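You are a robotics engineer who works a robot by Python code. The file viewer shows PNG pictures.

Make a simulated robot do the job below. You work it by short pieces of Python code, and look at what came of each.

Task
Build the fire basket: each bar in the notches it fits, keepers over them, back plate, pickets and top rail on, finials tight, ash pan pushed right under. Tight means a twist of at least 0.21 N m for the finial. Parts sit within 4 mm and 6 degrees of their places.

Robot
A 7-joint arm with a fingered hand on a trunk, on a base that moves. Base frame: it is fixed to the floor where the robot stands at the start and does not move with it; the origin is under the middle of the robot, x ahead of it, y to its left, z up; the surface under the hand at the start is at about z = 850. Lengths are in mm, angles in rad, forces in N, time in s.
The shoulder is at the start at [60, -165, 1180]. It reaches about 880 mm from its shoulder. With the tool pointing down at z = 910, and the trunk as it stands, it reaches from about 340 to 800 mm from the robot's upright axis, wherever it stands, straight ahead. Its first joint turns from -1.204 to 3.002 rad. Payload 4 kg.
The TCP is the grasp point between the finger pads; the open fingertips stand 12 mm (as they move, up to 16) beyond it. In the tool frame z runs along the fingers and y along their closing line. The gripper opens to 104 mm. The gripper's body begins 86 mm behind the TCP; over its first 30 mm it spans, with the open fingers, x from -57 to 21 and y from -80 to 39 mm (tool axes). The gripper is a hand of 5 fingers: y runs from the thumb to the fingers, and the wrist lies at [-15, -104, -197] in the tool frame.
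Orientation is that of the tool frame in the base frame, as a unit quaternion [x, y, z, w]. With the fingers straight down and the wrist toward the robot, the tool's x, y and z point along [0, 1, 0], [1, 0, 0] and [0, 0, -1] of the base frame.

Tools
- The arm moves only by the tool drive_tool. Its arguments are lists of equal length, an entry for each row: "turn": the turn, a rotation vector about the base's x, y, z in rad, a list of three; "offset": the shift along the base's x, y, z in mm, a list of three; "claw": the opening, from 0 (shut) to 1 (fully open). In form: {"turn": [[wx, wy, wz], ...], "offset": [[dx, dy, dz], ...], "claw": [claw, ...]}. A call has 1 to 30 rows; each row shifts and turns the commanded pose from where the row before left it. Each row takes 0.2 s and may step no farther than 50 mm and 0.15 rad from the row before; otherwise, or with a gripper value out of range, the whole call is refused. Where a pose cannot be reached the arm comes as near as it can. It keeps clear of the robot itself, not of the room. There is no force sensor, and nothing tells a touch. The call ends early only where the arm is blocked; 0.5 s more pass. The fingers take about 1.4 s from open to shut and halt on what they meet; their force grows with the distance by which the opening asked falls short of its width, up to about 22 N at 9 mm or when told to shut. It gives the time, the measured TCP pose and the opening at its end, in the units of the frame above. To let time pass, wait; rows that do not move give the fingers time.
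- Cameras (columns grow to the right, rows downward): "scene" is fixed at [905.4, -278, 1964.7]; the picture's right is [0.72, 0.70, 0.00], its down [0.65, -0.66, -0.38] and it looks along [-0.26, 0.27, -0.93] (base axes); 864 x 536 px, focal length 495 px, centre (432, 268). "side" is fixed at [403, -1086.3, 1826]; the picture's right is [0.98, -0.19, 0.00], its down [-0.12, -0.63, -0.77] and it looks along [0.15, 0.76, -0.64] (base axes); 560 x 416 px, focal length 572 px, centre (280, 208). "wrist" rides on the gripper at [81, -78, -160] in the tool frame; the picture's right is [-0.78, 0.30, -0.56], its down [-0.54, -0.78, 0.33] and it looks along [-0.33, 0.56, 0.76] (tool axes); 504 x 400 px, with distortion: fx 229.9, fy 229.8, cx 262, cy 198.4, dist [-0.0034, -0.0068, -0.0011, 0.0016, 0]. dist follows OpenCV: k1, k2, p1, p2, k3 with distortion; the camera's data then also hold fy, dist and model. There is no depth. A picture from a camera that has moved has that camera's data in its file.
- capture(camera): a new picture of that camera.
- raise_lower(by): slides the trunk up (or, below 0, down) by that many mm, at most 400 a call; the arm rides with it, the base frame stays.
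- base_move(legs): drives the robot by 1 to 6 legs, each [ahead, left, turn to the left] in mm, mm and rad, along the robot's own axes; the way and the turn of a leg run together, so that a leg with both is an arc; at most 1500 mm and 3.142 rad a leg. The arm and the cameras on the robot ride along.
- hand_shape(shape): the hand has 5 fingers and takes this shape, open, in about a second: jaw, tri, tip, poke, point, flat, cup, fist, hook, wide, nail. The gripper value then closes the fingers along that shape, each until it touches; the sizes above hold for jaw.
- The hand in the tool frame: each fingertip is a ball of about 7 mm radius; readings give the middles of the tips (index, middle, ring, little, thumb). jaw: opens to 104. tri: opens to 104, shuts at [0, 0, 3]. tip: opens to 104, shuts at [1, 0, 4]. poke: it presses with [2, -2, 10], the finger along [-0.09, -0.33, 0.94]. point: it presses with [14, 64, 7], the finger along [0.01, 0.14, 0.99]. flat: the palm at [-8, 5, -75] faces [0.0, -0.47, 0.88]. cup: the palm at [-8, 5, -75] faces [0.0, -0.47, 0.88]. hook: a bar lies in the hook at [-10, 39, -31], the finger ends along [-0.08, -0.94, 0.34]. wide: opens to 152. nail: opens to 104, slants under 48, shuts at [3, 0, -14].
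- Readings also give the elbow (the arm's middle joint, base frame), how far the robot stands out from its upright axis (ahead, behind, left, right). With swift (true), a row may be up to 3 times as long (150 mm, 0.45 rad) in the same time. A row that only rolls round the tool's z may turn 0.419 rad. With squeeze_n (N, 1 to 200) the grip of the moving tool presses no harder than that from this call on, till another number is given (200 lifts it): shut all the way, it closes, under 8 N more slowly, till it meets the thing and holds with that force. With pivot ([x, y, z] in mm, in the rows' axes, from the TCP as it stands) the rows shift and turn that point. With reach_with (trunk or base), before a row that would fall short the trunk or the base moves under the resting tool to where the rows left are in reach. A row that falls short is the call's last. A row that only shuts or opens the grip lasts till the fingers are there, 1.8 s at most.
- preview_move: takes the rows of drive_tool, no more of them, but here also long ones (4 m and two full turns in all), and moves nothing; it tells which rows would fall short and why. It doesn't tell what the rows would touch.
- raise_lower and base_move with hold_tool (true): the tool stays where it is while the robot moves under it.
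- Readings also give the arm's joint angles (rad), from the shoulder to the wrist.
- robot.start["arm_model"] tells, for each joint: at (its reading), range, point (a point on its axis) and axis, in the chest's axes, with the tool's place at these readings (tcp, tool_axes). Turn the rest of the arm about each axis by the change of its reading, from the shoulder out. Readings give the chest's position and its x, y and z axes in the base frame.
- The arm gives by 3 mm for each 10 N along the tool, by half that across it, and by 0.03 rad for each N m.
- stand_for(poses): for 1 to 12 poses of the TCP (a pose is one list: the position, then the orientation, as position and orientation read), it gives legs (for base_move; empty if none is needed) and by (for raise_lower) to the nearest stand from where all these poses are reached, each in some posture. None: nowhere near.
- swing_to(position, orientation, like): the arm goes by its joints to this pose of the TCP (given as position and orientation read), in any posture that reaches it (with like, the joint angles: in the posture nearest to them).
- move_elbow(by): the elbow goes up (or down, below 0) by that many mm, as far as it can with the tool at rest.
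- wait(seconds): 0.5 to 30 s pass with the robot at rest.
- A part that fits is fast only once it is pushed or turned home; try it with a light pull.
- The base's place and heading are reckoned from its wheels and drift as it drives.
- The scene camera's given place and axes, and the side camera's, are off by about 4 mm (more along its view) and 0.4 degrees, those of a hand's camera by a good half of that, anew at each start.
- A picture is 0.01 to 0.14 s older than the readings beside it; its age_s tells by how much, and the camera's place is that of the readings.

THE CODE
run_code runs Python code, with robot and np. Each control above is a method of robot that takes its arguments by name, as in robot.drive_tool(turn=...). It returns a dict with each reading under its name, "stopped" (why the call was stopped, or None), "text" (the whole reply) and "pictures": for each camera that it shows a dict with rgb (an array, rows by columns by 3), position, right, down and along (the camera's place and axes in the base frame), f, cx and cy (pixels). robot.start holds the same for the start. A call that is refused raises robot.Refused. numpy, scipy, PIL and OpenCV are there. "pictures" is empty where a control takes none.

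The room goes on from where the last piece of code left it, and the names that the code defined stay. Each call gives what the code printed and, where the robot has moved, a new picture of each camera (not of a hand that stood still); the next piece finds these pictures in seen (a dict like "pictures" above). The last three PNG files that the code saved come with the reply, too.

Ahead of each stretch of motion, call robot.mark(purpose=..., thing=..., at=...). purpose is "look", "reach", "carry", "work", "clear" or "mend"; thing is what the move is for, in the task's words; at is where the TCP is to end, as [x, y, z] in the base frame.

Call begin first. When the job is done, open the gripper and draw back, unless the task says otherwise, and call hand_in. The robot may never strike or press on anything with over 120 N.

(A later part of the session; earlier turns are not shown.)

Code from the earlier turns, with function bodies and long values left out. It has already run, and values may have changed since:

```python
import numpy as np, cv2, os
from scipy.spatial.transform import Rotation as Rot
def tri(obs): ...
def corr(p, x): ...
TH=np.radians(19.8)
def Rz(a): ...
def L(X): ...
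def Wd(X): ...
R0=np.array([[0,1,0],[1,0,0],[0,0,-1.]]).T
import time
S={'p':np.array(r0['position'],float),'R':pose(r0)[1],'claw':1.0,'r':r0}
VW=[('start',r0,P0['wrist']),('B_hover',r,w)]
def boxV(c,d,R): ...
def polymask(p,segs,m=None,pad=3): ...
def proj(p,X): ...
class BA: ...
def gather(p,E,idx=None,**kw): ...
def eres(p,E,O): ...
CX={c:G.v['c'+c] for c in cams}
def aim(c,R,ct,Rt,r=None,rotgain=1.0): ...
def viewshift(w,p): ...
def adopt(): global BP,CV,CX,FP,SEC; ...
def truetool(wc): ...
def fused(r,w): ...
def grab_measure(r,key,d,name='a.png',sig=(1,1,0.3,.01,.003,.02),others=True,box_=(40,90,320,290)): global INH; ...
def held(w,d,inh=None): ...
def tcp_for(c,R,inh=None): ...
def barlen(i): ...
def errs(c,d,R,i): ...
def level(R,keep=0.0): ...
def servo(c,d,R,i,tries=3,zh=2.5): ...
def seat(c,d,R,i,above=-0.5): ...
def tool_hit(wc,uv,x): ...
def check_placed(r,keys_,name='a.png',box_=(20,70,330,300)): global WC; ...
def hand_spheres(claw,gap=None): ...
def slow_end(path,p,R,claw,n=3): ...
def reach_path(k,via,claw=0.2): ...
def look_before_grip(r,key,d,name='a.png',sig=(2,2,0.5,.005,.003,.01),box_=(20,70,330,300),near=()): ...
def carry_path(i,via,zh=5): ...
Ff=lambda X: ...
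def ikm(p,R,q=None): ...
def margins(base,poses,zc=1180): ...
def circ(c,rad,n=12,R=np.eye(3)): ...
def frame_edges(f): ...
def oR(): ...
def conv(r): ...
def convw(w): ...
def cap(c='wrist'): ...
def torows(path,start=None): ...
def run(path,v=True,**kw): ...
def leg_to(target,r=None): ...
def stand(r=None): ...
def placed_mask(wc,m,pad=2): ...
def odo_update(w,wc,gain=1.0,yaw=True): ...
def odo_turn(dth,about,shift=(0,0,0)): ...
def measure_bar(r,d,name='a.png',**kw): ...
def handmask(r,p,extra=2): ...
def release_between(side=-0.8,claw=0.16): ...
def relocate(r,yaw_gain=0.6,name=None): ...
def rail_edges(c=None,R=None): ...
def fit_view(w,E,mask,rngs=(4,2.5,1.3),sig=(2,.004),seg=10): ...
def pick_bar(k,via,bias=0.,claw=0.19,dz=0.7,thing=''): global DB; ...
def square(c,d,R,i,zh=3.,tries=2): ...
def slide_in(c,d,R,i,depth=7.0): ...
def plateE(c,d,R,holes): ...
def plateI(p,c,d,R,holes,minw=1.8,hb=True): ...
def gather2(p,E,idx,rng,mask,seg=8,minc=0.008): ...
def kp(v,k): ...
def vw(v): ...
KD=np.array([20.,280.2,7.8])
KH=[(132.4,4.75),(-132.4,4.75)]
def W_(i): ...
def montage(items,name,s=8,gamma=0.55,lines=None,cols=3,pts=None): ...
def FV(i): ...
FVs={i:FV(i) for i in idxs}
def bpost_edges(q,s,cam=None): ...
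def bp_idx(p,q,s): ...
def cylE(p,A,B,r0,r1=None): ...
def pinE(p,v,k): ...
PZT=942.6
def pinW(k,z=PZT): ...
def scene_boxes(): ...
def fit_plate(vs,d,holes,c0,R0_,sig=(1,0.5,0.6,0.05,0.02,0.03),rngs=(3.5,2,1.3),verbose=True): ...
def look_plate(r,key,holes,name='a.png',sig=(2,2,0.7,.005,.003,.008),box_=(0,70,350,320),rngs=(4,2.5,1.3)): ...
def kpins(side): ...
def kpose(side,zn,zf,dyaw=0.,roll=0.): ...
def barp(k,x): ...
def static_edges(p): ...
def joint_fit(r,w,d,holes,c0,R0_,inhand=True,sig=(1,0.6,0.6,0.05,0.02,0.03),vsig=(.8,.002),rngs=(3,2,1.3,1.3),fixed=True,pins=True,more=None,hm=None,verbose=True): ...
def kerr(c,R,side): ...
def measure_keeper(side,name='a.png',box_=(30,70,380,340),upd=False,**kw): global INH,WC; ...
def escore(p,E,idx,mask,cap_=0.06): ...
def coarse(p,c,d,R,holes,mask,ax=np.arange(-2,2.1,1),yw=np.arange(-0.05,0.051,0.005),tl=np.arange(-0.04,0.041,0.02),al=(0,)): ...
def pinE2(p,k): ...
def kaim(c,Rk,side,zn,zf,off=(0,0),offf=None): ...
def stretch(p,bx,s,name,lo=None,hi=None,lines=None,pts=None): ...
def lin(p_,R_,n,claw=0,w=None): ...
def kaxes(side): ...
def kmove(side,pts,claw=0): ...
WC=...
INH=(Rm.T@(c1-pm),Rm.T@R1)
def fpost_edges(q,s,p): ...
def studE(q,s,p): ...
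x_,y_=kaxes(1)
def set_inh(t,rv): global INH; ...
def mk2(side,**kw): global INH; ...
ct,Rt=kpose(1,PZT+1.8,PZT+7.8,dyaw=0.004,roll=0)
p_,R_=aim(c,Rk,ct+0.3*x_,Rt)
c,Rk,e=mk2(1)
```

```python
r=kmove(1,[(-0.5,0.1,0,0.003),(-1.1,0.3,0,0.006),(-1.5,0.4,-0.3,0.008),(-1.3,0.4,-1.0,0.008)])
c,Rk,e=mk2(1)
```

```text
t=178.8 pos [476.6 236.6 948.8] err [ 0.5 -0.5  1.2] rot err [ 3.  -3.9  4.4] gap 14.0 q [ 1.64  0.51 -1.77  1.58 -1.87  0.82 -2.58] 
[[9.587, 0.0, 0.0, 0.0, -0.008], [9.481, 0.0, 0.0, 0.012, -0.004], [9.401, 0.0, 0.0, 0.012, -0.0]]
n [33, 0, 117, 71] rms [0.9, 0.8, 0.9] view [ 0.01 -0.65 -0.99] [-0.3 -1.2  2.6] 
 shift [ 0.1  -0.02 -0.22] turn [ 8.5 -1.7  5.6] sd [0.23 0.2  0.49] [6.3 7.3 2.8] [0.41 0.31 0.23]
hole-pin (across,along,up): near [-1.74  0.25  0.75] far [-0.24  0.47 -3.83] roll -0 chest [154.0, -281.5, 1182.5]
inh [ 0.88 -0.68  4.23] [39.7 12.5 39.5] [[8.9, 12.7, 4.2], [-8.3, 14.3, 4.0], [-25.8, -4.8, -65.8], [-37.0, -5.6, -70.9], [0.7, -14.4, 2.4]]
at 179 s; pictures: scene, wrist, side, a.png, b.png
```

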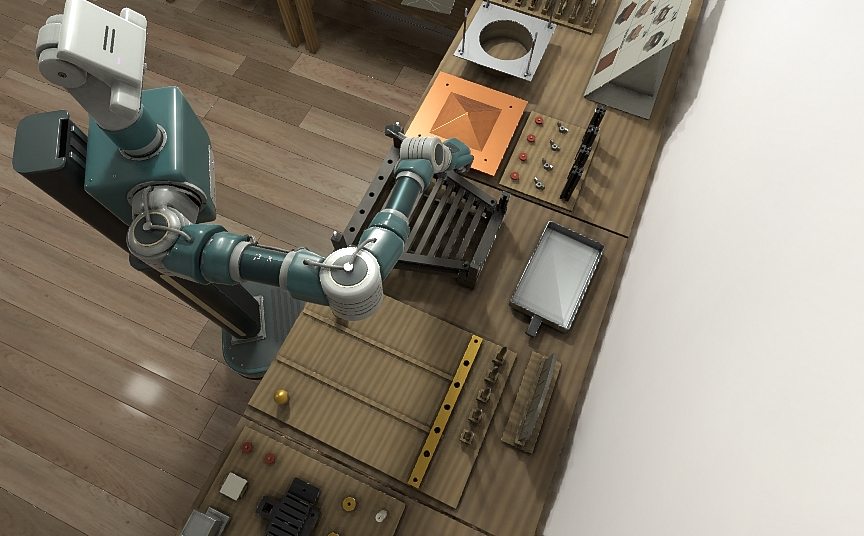

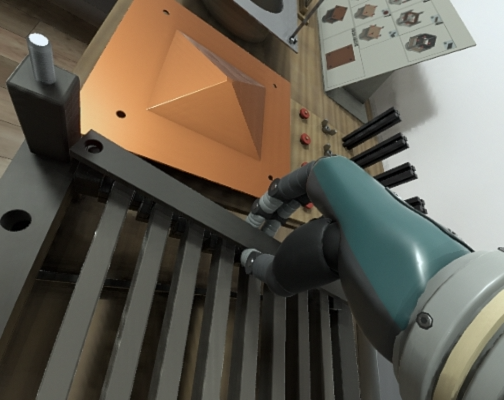

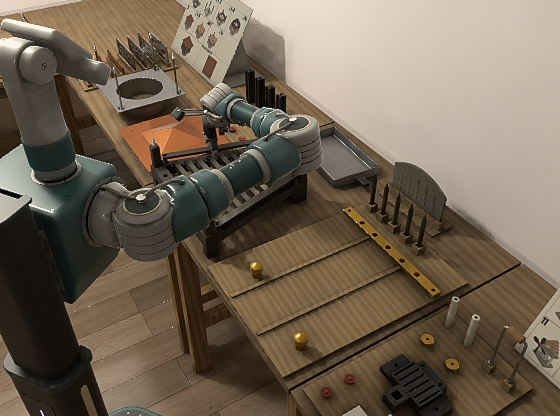

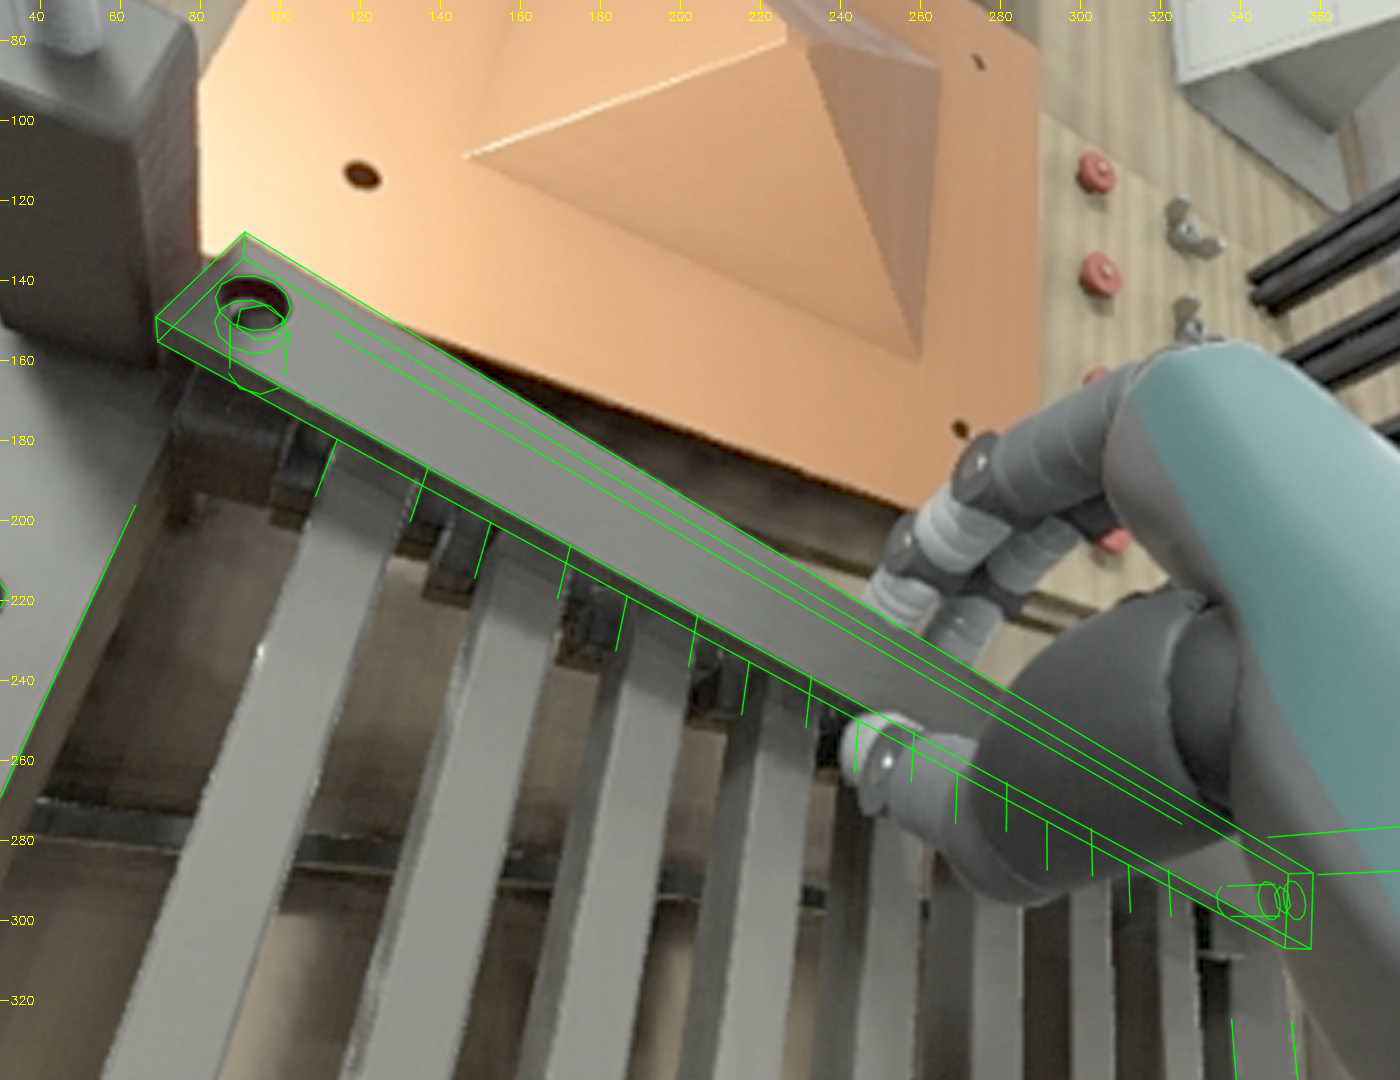

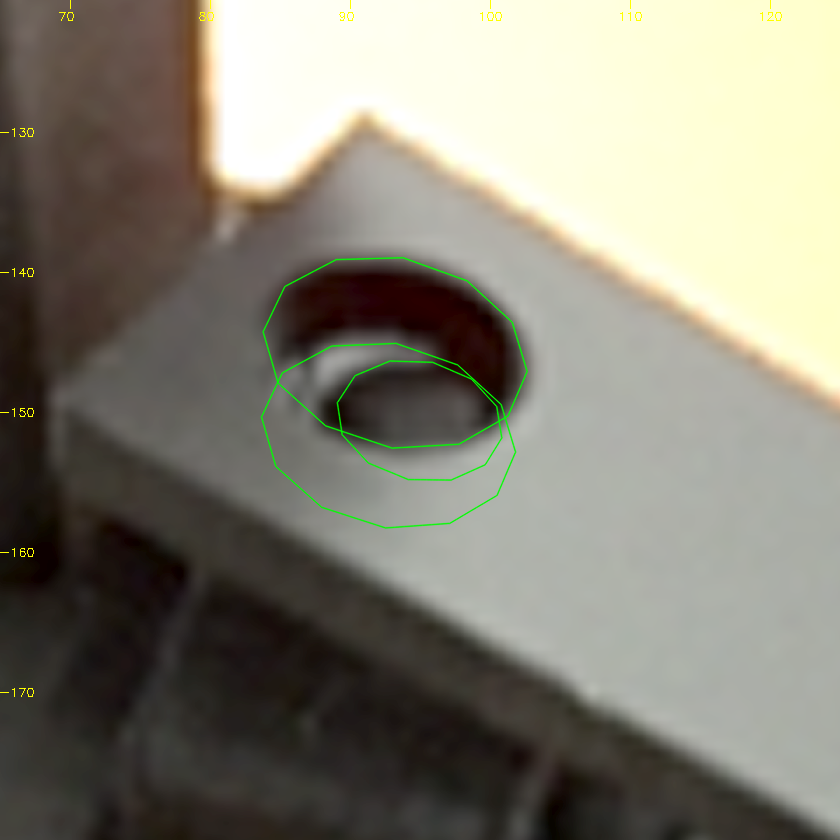

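```python
r=kmove(1,[(0.2,0,-0.5,-0.0015),(0.4,0,-1.0,-0.003),(0.6,0,-1.5,-0.0045),(0.7,0,-2.2,-0.005)])
c,Rk,e=mk2(1)
```

```text
t=180.4 pos [474.5 236.7 946.1] err [-1.5 -1.   0.7] rot err [ 1.1 -3.9 -0.6] gap 14.0 q [ 1.64  0.5  -1.77  1.59 -1.89  0.83 -2.57] 
[[9.402, 0.0, 0.0, -0.024, 0.004], [9.321, 0.0, 0.0, -0.012, 0.008], [9.261, 0.0, 0.0, -0.024, -0.0]]
n [33, 0, 115, 65] rms [0.8, 0.8, 0.9] view [ 0.67 -0.85 -1.01] [-0.1 -1.6  2.1] 
 shift [-0.02 -0.11 -0.17] turn [9.7 7.5 2.2] sd [0.23 0.21 0.5 ] [6.4 7.5 2.9] [0.41 0.3  0.23]
hole-pin (across,along,up): near [-1.34  0.98 -3.57] far [-0.29  1.15 -4.49] roll 9 chest [154.0, -281.4, 1182.5]
inh [ 0.78 -0.69  4.4 ] [25.3 19.6 45.9] [[8.9, 12.7, 4.2], [-8.3, 14.3, 4.0], [-25.8, -4.8, -65.8], [-37.0, -5.6, -70.9], [0.7, -14.4, 2.4]]
at 180 s; pictures: scene, wrist, side, a.png, b.png
```

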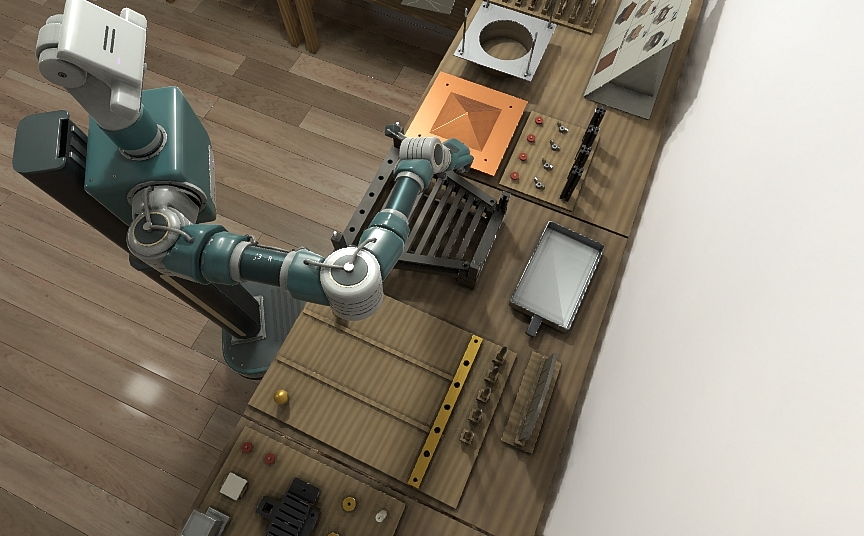

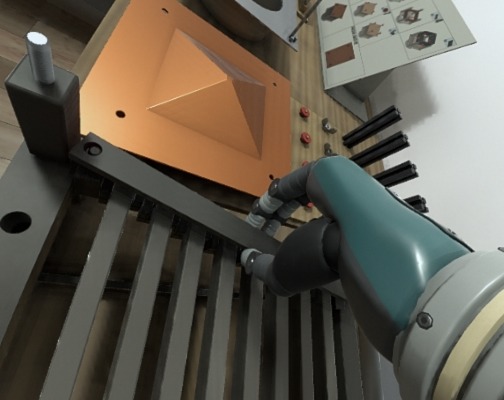

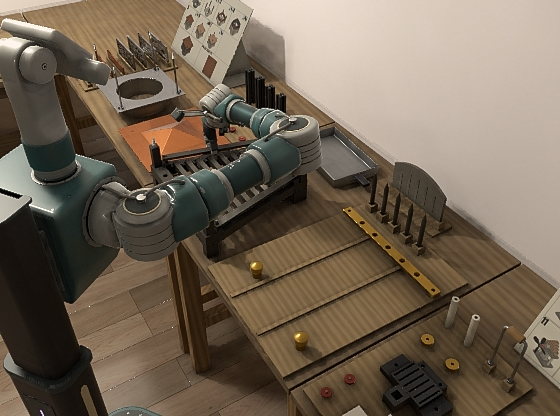

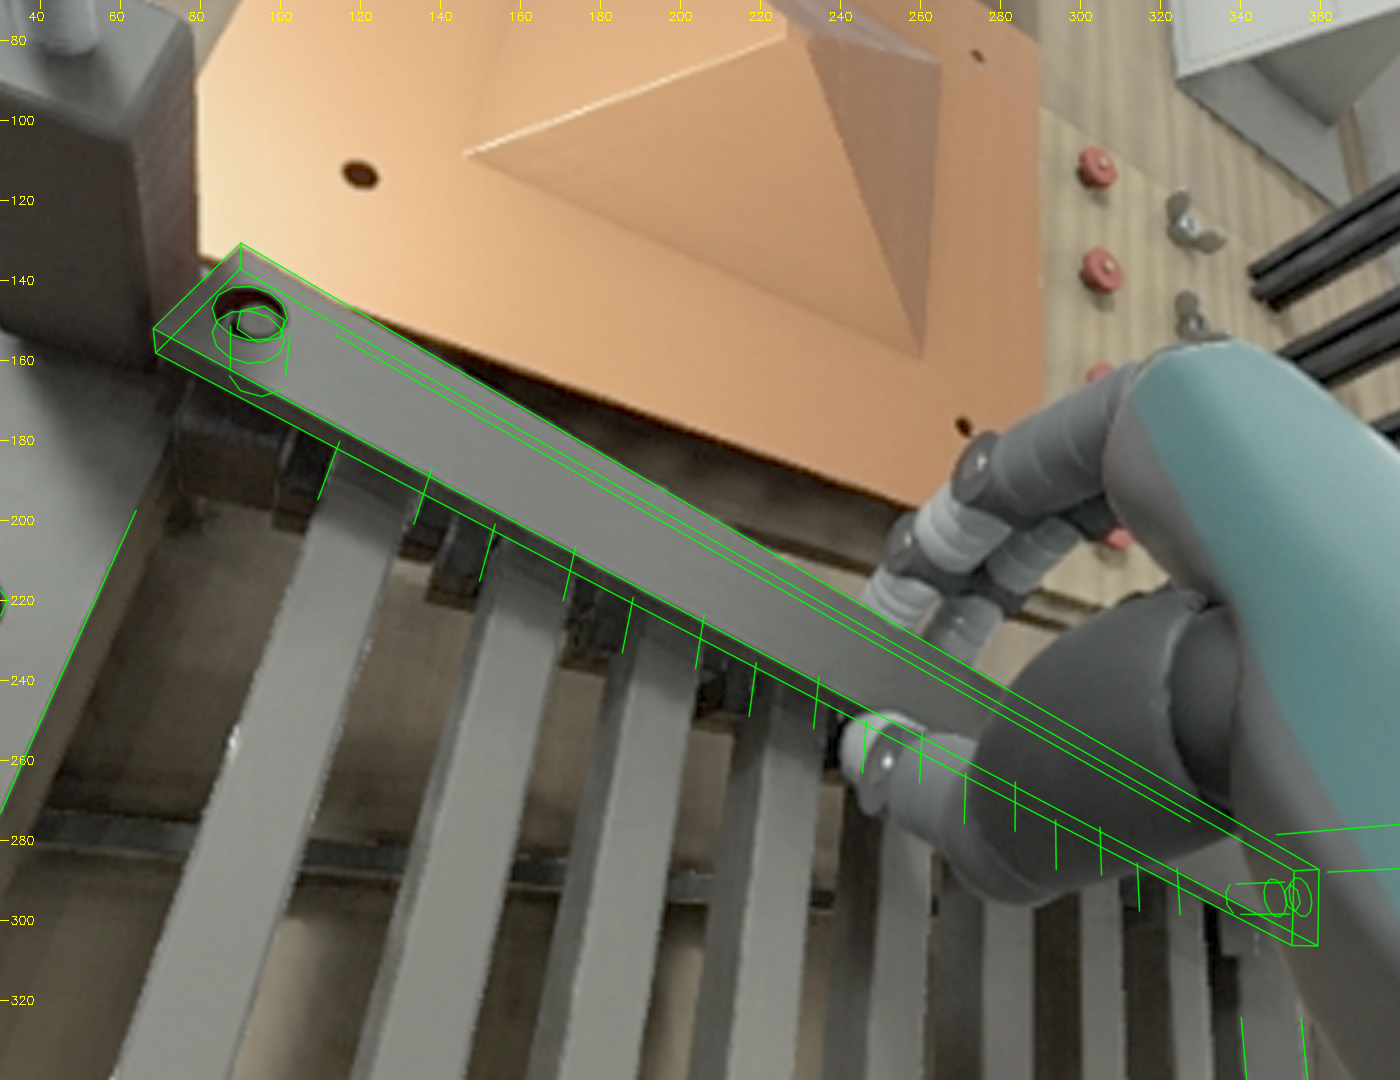

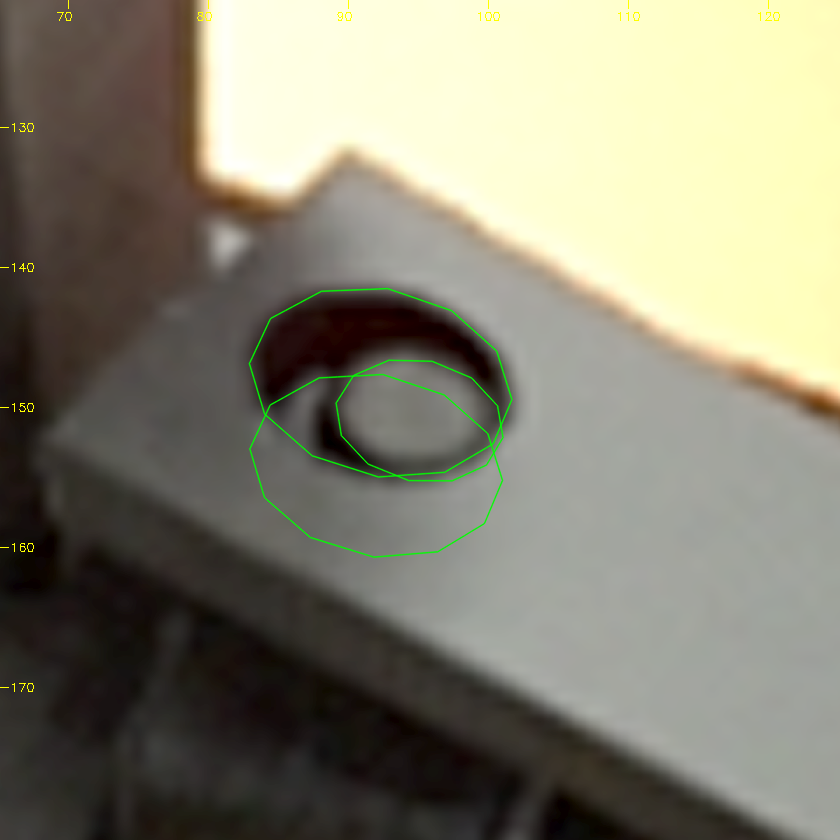

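```python
r=kmove(1,[(0.3,-0.3,-2.5,-0.001),(0.6,-0.6,-6.5,-0.002),(0.6,-0.7,-10.3,-0.002),(0.6,-0.7,-12.3,-0.002)])
c,Rk,e=measure_keeper(1,upd=False,rngs=(3,2,1.3,1.0),fixed=False)
```

```text
t=181.7 pos [477.2 237.8 933.6] err [ 0.5 -0.6  0.5] rot err [ 1.1 -3.9  1.4] gap 14.0 q [ 1.61  0.5  -1.78  1.57 -1.9   0.81 -2.57] 
n [19, 0, 109, 67] rms [1.1, 0.7, 1.0] view [-0.02 -0.81 -0.84] [-0.6  0.   2.4] 
 shift [ 0.2   0.43 -0.24] turn [  3.1 -12.3  -3.2] sd [0.23 0.23 0.5 ] [6.8 8.5 3. ] [0.4  0.3  0.24]
hole-pin (across,along,up): near [  0.39  -0.35 -16.36] far [ -0.08  -0.17 -17.68] roll -3 chest [154.0, -281.4, 1182.5]
at 182 s; pictures: scene, wrist, side, a.png, b.png
```

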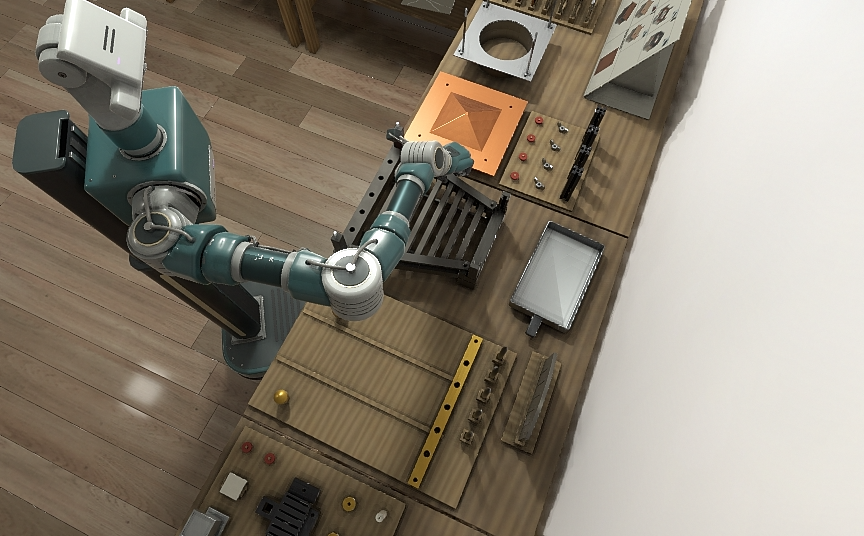

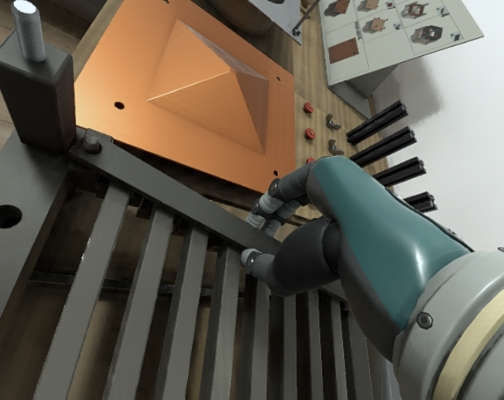

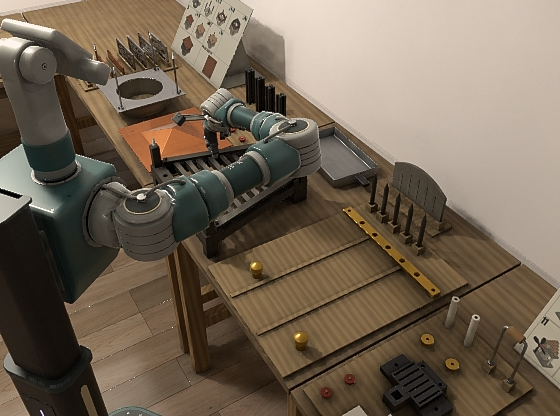

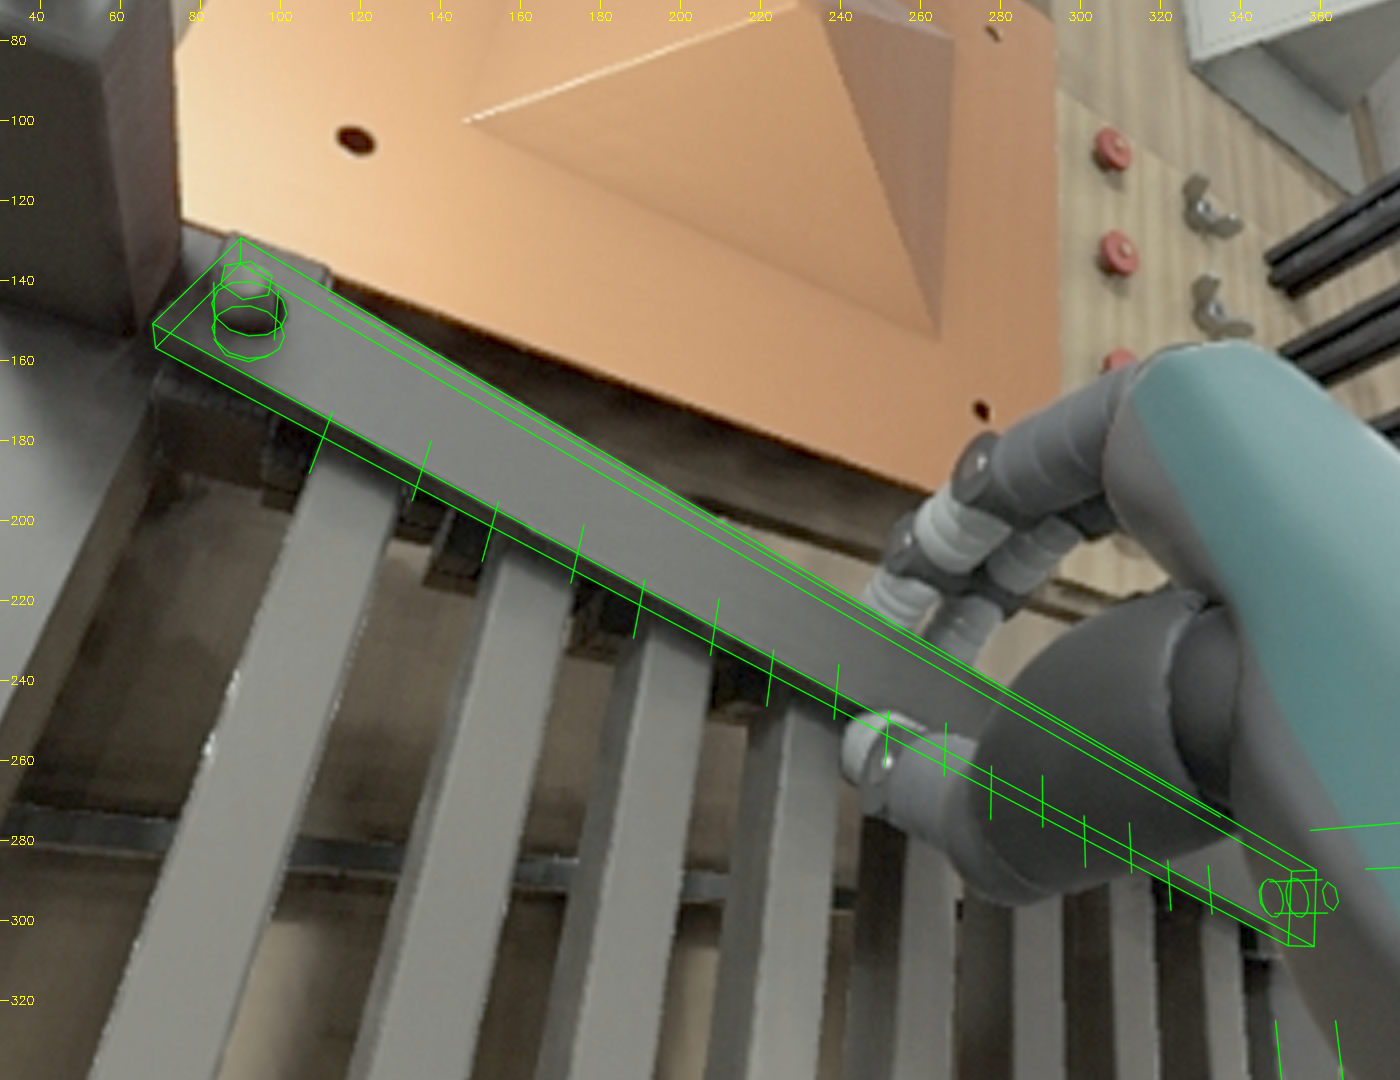

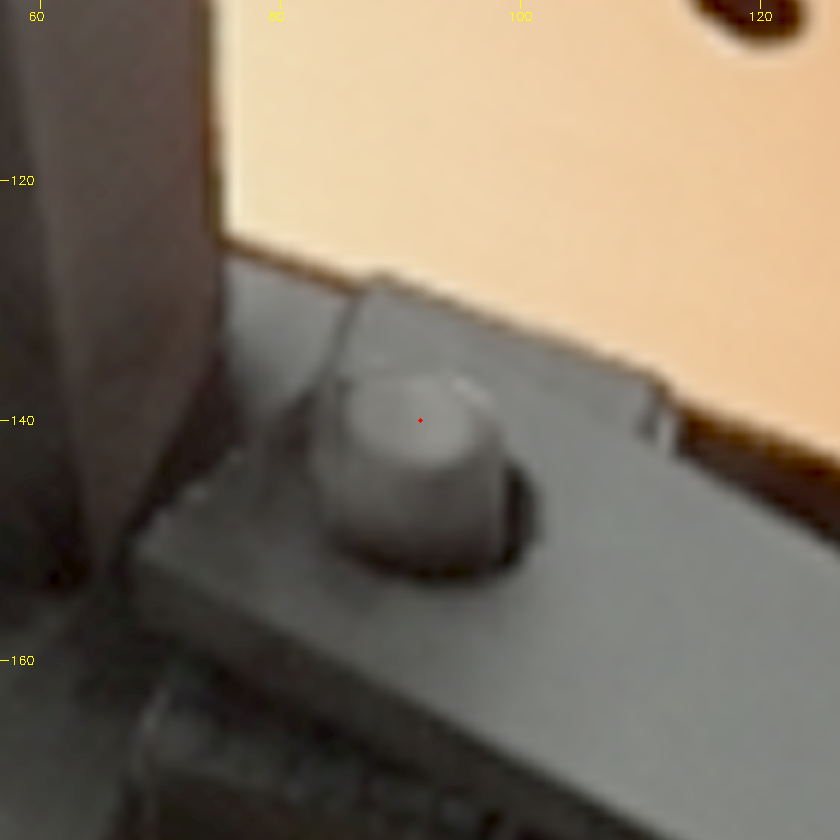

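```python
for i,v in enumerate(VW):
    wc=corr(v[2],CX['wrist']); out=[]
    for X in ([912,-252,940],[912,-343,985],[912,-434,940]):
        Xw=Wd(X); uv=proj(wc,Xw)[0]; dz=(Xw-wc['position'])@wc['along']
        if dz>30 and 5<uv[0]<499 and 5<uv[1]<395 and not handmask(v[1],v[2])[int(uv[1]),int(uv[0])]: out.append('(%d,%d) %d'%(uv[0],uv[1],dz))
    if out: print(i,v[0],out)
sc=corr(cap('scene')[0],CX['scene']); sd=corr(cap('side')[0],CX['side'])
montage([(sc,(480,335,580,465)),(sd,(360,145,460,275))],'a.png',s=7.5,gamma=0.6)
```

```text
0 start ['(207,56) 529', '(251,62) 541', '(271,93) 621']
1 B_hover ['(345,16) 457']
4 B_hov7 ['(390,161) 418', '(444,180) 414']
5 m ['(390,161) 418', '(444,180) 414']
6 m ['(388,157) 416', '(442,175) 413']
7 m ['(394,151) 407', '(449,170) 405']
8 m ['(396,150) 404', '(451,168) 402']
11 m ['(392,147) 430', '(444,165) 426']
12 m ['(394,151) 430', '(447,170) 425']
13 m ['(393,149) 429', '(446,168) 425']
14 m ['(399,148) 422', '(452,168) 417']
16 m ['(391,110) 495', '(437,126) 491', '(435,160) 555']
17 m ['(383,102) 496', '(428,116) 494', '(428,151) 560']
18 m ['(386,108) 498', '(431,122) 495', '(431,157) 559']
19 m ['(393,103) 487', '(439,118) 483', '(438,154) 548']
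20 g ['(345,42) 310']
21 m ['(393,139) 445', '(444,157) 440', '(441,192) 504']
22 m ['(392,133) 442', '(443,150) 439', '(440,185) 504']
23 m ['(394,132) 441', '(445,150) 438', '(441,185) 504']
24 m ['(390,127) 461', '(439,144) 456', '(438,179) 521']
25 m ['(393,125) 459', '(442,142) 454', '(440,177) 519']
26 m ['(393,127) 459', '(442,144) 455', '(439,179) 519']
27 m ['(391,125) 459', '(439,142) 457', '(436,176) 522']
28 m ['(394,123) 456', '(443,140) 453', '(440,175) 519']
29 g ['(352,40) 333']
30 m ['(391,103) 511', '(436,118) 506', '(435,153) 570']
31 m ['(397,99) 500', '(442,114) 494', '(441,150) 558']
32 m ['(397,99) 501', '(442,113) 495', '(441,149) 559']
33 g ['(335,61) 269']
34 m ['(389,94) 528', '(431,108) 525', '(430,143) 590']
35 m ['(394,90) 519', '(437,105) 515', '(435,141) 580']
36 g ['(345,18) 345']
37 m ['(390,115) 476', '(437,131) 473', '(435,166) 538']
38 m ['(395,119) 475', '(442,136) 470', '(439,171) 535']
39 m ['(398,117) 470', '(446,134) 465', '(443,170) 530']
40 keep1 ['(334,11) 375']
54 keep2 ['(340,8) 398']
57 reloc ['(295,110) 415', '(347,134) 399']
at 182 s; pictures: a.png
```

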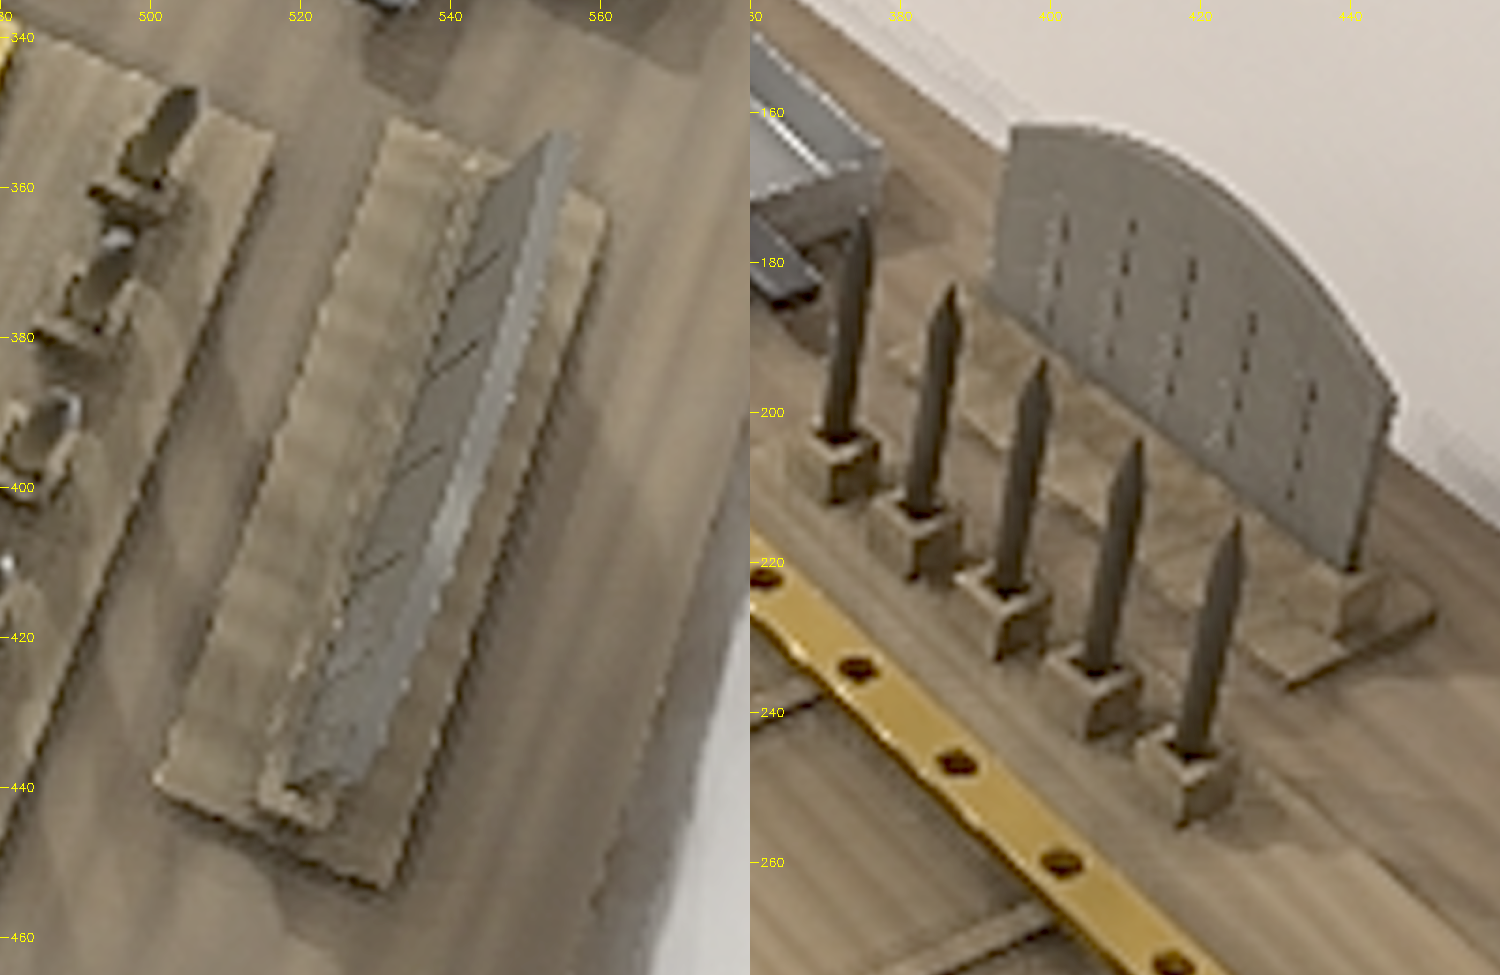

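```python
def bpl_pts(q,c,R,x):
    W,hs,ha,t=q; ys=np.linspace(W/2,-W/2,13); sag=ha-hs; rad=(W*W/4+sag*sag)/(2*sag)
    zs=ha-rad+np.sqrt(rad*rad-ys*ys) if ARC=='c' else hs+sag*np.cos(ys/W*np.pi) if ARC=='s' else ha-sag*(2*ys/W)**2
    P=np.c_[np.full(15,x),np.r_[W/2,ys,-W/2],np.r_[ZLOW,zs,ZLOW]]
    return c+P@R.T
ARC='c'; ZLOW=32
def bplE(q,c,R):
    F=bpl_pts(q,c,R,-q[3]/2); B=bpl_pts(q,c,R,q[3]/2)
    return np.r_[np.stack([F[:-1],F[1:]],1),np.stack([B[:-1],B[1:]],1)]
def bplI(p,q,c,R,minw=1.8):
    E=bplE(q,c,R); o=R.T@(p['position']-c); near,far=(0,14) if o[0]<0 else (14,0); idx=[]
    for j in range(14):
        A,B=E[near+j]; m=(A+B)/2; n=np.cross(B-A,R[:,0]); n/=np.linalg.norm(n)
        if n@(m-(c+R[:,2]*60))<0: n=-n
        if n@(p['position']-m)<=0: idx.append(near+j); continue
        ua,ub,um,uf=proj(p,[A,B,m,E[far+j].mean(0)]); dd=(ub-ua)/np.linalg.norm(ub-ua); wpx=abs((uf-um)@[-dd[1],dd[0]])
        if wpx>0.6: idx.append(far+j)
        if wpx>minw or wpx<=0.6: idx.append(near+j)
    return idx
def pmask(p,m=None):
    m=np.zeros(p['rgb'].shape[:2],bool) if m is None else m
    for k in range(1,6): m=polymask(p,boxV(Wd([810.5,-287.7-46.1*(k-1),925]),[12,12,110],Rz(TH)),m,2)
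    return m
b=BA(); b.add('q',[182,100,130,7],[5,10,10,2]); b.add('c',Wd([912,-343,0])[:2]); b.add('r',[0,0,TH+.025],[.03,.002,.05])
def pp(v): return v['q'],np.r_[v['c'],858.],Rz(v['r'][2])@Rot.from_rotvec([v['r'][1],v['r'][0],0]).as_matrix()
use=[0,8,14,21,28,32,35,39,57]
base_v={i:(FVs[i][0] if i in FVs else corr(VW[i][2],CX['wrist'])) for i in use}
for i in use: b.add('v%d'%i,np.zeros(6),[.4]*3+[.0015]*3)
def vw(v): return [corr(base_v[i],v['v%d'%i]) for i in use]+[sc,sd]
ms=[pmask(base_v[i],handmask(VW[i][1],VW[i][2],3)) for i in use]+[None,pmask(sd)]
pk=[(9+1,(395,162),-1,1),(9+1,(445,198),-1,-1),(9,(553.5,352.5),-1,1),(8,(301,105),-1,1)]
b.solve(lambda v:[(proj(vw(v)[k],bpl_pts(*pp(v),-v['q'][3]/2)[1 if s>0 else 13])[0]-uv)/0.7 for k,uv,_,s in pk]+[[(v['q'][2]-v['q'][1]-32)/3]],free=['q','c','r'])
print(b.v['q'],L(np.r_[b.v['c'],0]),b.v['r'])
for rng in (4,2.5,1.5,1.2):
    Os=[gather(p,bplE(*pp(b.v)),bplI(p,*pp(b.v)),rng=rng if 'dist' in p else min(rng,1.8),seg=7,mask=m,trim=0.5,minc=0.015) for p,m in zip(vw(b.v),ms)]
    b.solve(lambda v:[eres(p,bplE(*pp(v)),O)/0.35 for p,O in zip(vw(v),Os)])
    print(np.round(b.v['q'],2),np.round(b.sd['q'],2),L(np.r_[b.v['c'],0]).round(1),(b.v['r']-[0,0,TH]).round(4),[round(float(np.std(eres(p,bplE(*pp(b.v)),O))),2) for p,O in zip(vw(b.v),Os)])
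V=vw(b.v); LN=list(bplE(*pp(b.v)))
montage([(sc,(480,335,580,465)),(sd,(360,145,460,275))],'a.png',s=7.5,gamma=0.6,lines=LN)
montage([(V[8],(260,90,380,200)),(V[7],(355,90,475,200)),(V[0],(180,20,300,130)),(V[1],(360,120,480,230))],'b.png',s=6,gamma=0.6,lines=LN,cols=2)
```

```text
[181.6975769   98.73256493 130.67206663   6.99999904] [ 913.20596315 -342.47269416    0.        ] [-1.87301267e-05 -3.04925029e-05  3.83029626e-01]
[185.55  96.28 126.08   0.98] [0.58 0.4  0.3  0.21] [ 914.4 -341.8    0. ] [-0.0013 -0.0005  0.0327] [0.31, 0.22, 0.18, 0.21, 0.15, 0.23, 0.95, 0.16, 0.27, 1.72, 0.28]
[186.18  95.51 125.18   7.  ] [0.58 0.41 0.31 2.  ] [ 917.2 -342.5    0. ] [ 0.0176 -0.0002  0.0271] [0.21, 0.15, 0.19, 0.25, 0.11, 0.28, 0.45, 0.13, 0.14, 0.71, 0.45]
[187.85  94.62 123.93   3.54] [0.66 0.42 0.31 0.37] [ 915.3 -344.4    0. ] [0.0264 0.0002 0.0235] [0.38, 0.19, 0.18, 0.21, 0.23, 0.26, 0.25, 0.23, 0.08, 1.24, 0.64]
[186.49  94.27 124.61   1.31] [0.58 0.46 0.34 0.43] [ 915.5 -344.4    0. ] [0.0121 0.0007 0.018 ] [0.09, 0.07, 0.14, 0.21, 0.08, 0.25, 0.2, 0.14, 0.09, 0.49, 0.26]
at 182 s; pictures: a.png, b.png
```

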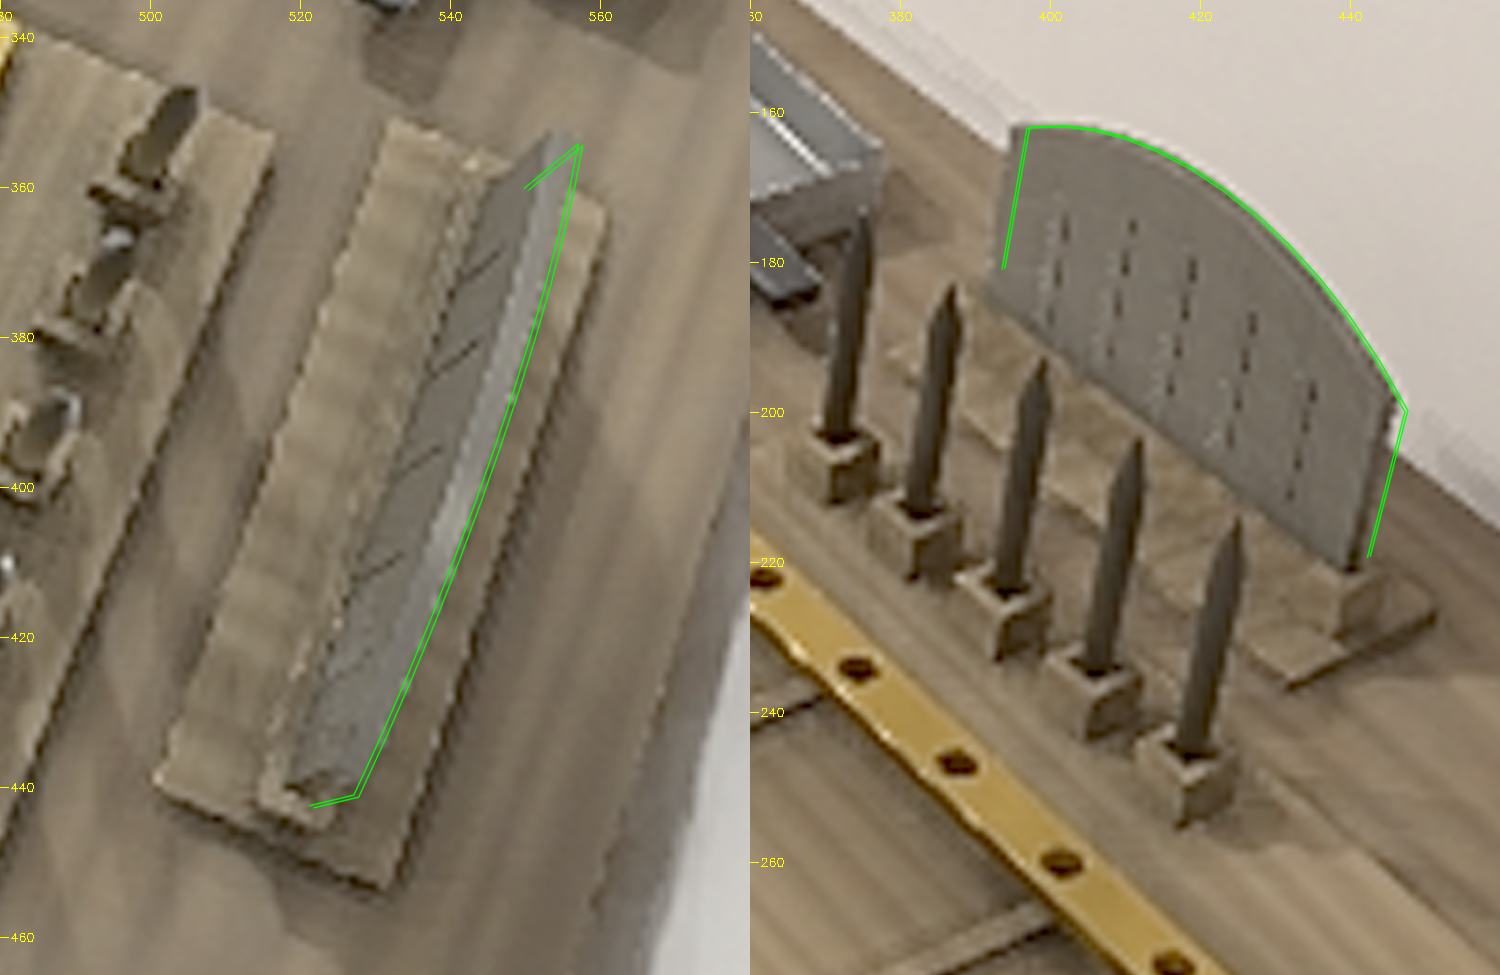

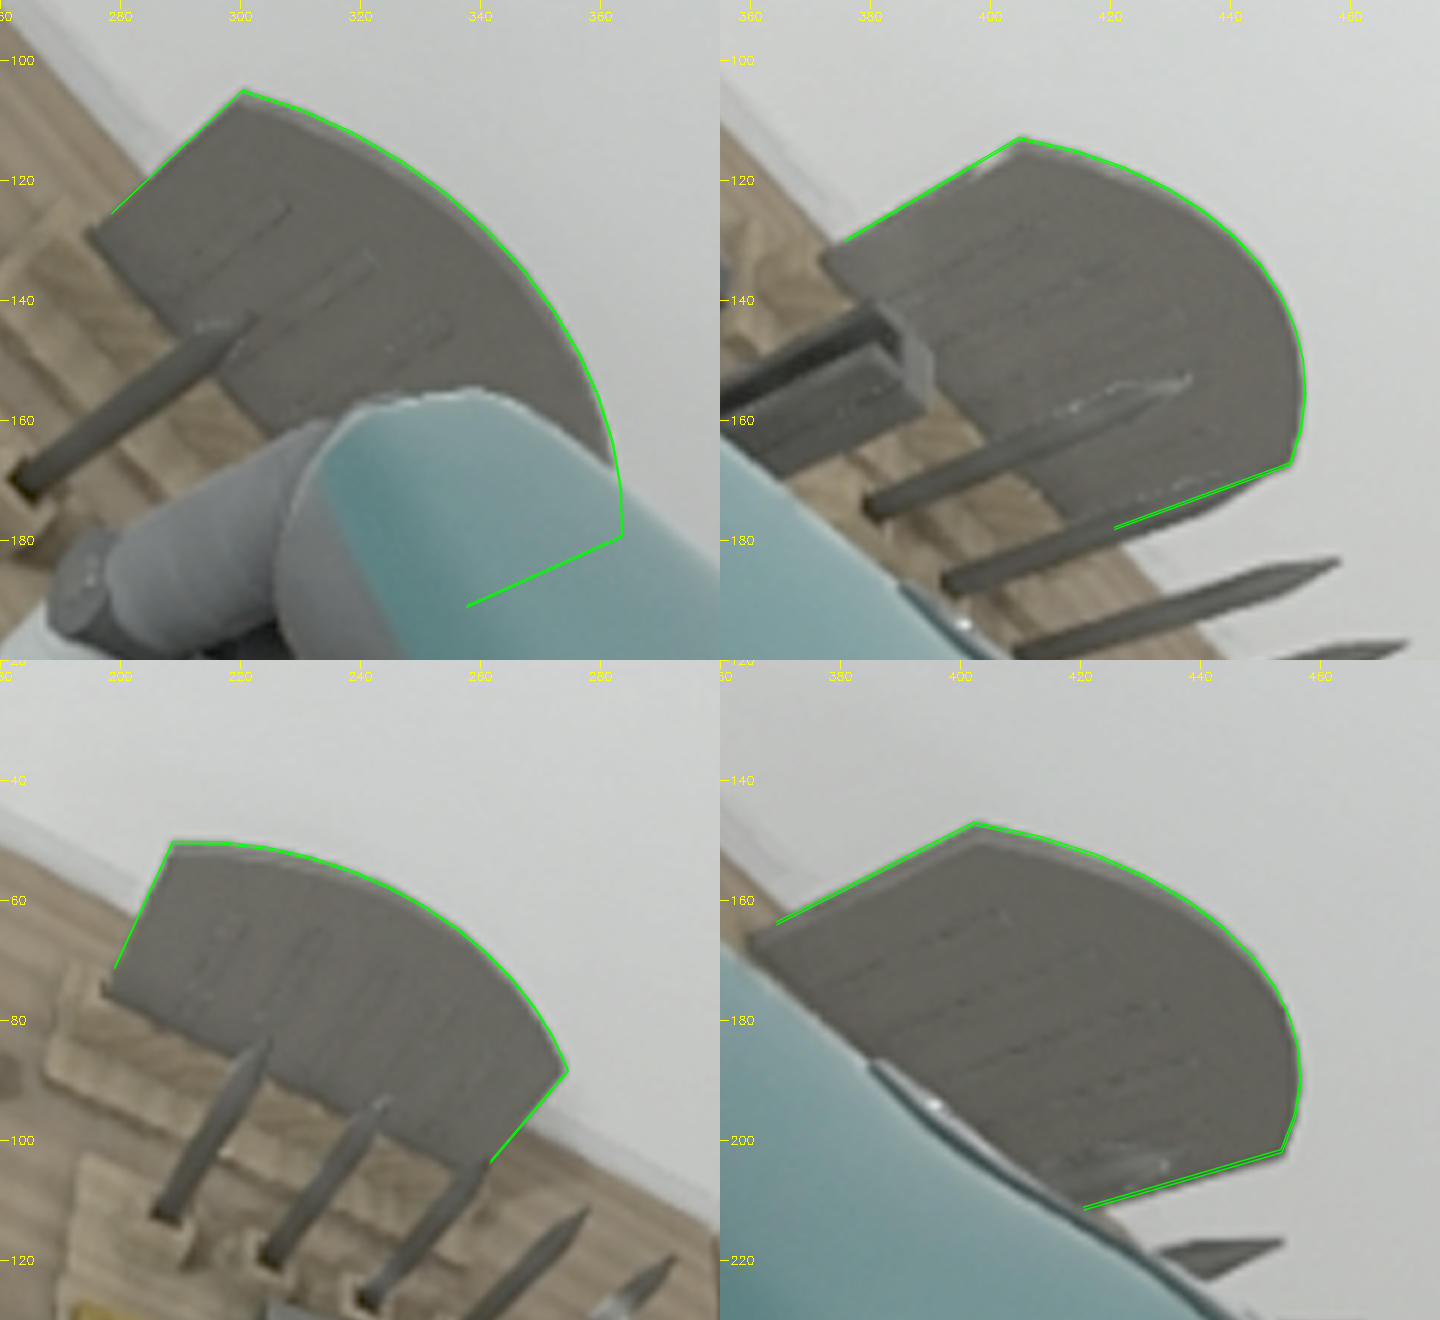

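```python
b=BA(); b.add('q',[183,95,125,7.],[3,5,5,0.15]); b.add('c',Wd([912,-343,0])[:2]); b.add('r',[0,0,TH+.025],[.03,.002,.05])
for i in use: b.add('v%d'%i,np.zeros(6),[.4]*3+[.0015]*3)
for rng in (2.5,1.5,1.2,1.2):
    Os=[gather(p,bplE(*pp(b.v)),bplI(p,*pp(b.v),minw=2.8 if p is sc else 9),rng=rng if 'dist' in p else min(rng,1.3),seg=7,mask=m,trim=0.5,minc=0.015) for p,m in zip(vw(b.v),ms)]
    b.solve(lambda v:[eres(p,bplE(*pp(v)),O)/0.35 for p,O in zip(vw(v),Os)])
    print(np.round(b.v['q'],2),np.round(b.sd['q'],2),L(np.r_[b.v['c'],0]).round(1),(b.v['r']-[0,0,TH]).round(4),[round(float(np.std(eres(p,bplE(*pp(b.v)),O))),2) for p,O in zip(vw(b.v),Os)])
V=vw(b.v); LN=list(bplE(*pp(b.v))); PQ,PC,PR=pp(b.v)
montage([(sc,(480,335,580,465)),(sd,(360,145,460,275))],'a.png',s=7.5,gamma=0.6,lines=LN)
for nm,X in (('stand top front L',(389,181)),('stand top front R',(438.5,224.5)),('stand top back R',(444.5,221.5))):
    pass
print('stand corner',L(tri([(sd,438.5,224.5),(sc,514,441.5)])[0] if isinstance(tri([(sd,438.5,224.5),(sc,514,441.5)]),tuple) else tri([(sd,438.5,224.5),(sc,514,441.5)])))
print('base corner',L(tri([(sd,431.5,235),(sc,500.5,439)])[0] if isinstance(tri([(sd,431.5,235),(sc,500.5,439)]),tuple) else tri([(sd,431.5,235),(sc,500.5,439)])))
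```

```text
[183.14  95.39 125.36   7.09] [0.45 0.4  0.3  0.13] [ 913.1 -342.     0. ] [-0.0077 -0.0005  0.031 ] [0.11, 0.14, 0.18, 0.21, 0.13, 0.24, 0.35, 0.15, 0.09, 0.18, 0.2]
[183.22  95.38 125.36   7.1 ] [0.45 0.39 0.3  0.13] [ 913.1 -342.1    0. ] [-0.0075 -0.0006  0.0304] [0.11, 0.15, 0.12, 0.19, 0.13, 0.25, 0.23, 0.16, 0.09, 0.21, 0.19]
[183.21  95.37 125.37   7.09] [0.45 0.4  0.3  0.13] [ 913.1 -342.1    0. ] [-0.0075 -0.0005  0.0308] [0.11, 0.15, 0.11, 0.19, 0.13, 0.25, 0.24, 0.15, 0.09, 0.18, 0.2]
[183.19  95.37 125.37   7.09] [0.45 0.39 0.3  0.13] [ 913.1 -342.1    0. ] [-0.0077 -0.0005  0.0308] [0.11, 0.15, 0.11, 0.19, 0.13, 0.25, 0.23, 0.16, 0.09, 0.18, 0.2]
stand corner [ 903.93446097 -440.92370303  880.7711557 ]
base corner [ 879.01365734 -446.63162487  861.47985675]
at 182 s; pictures: a.png
```

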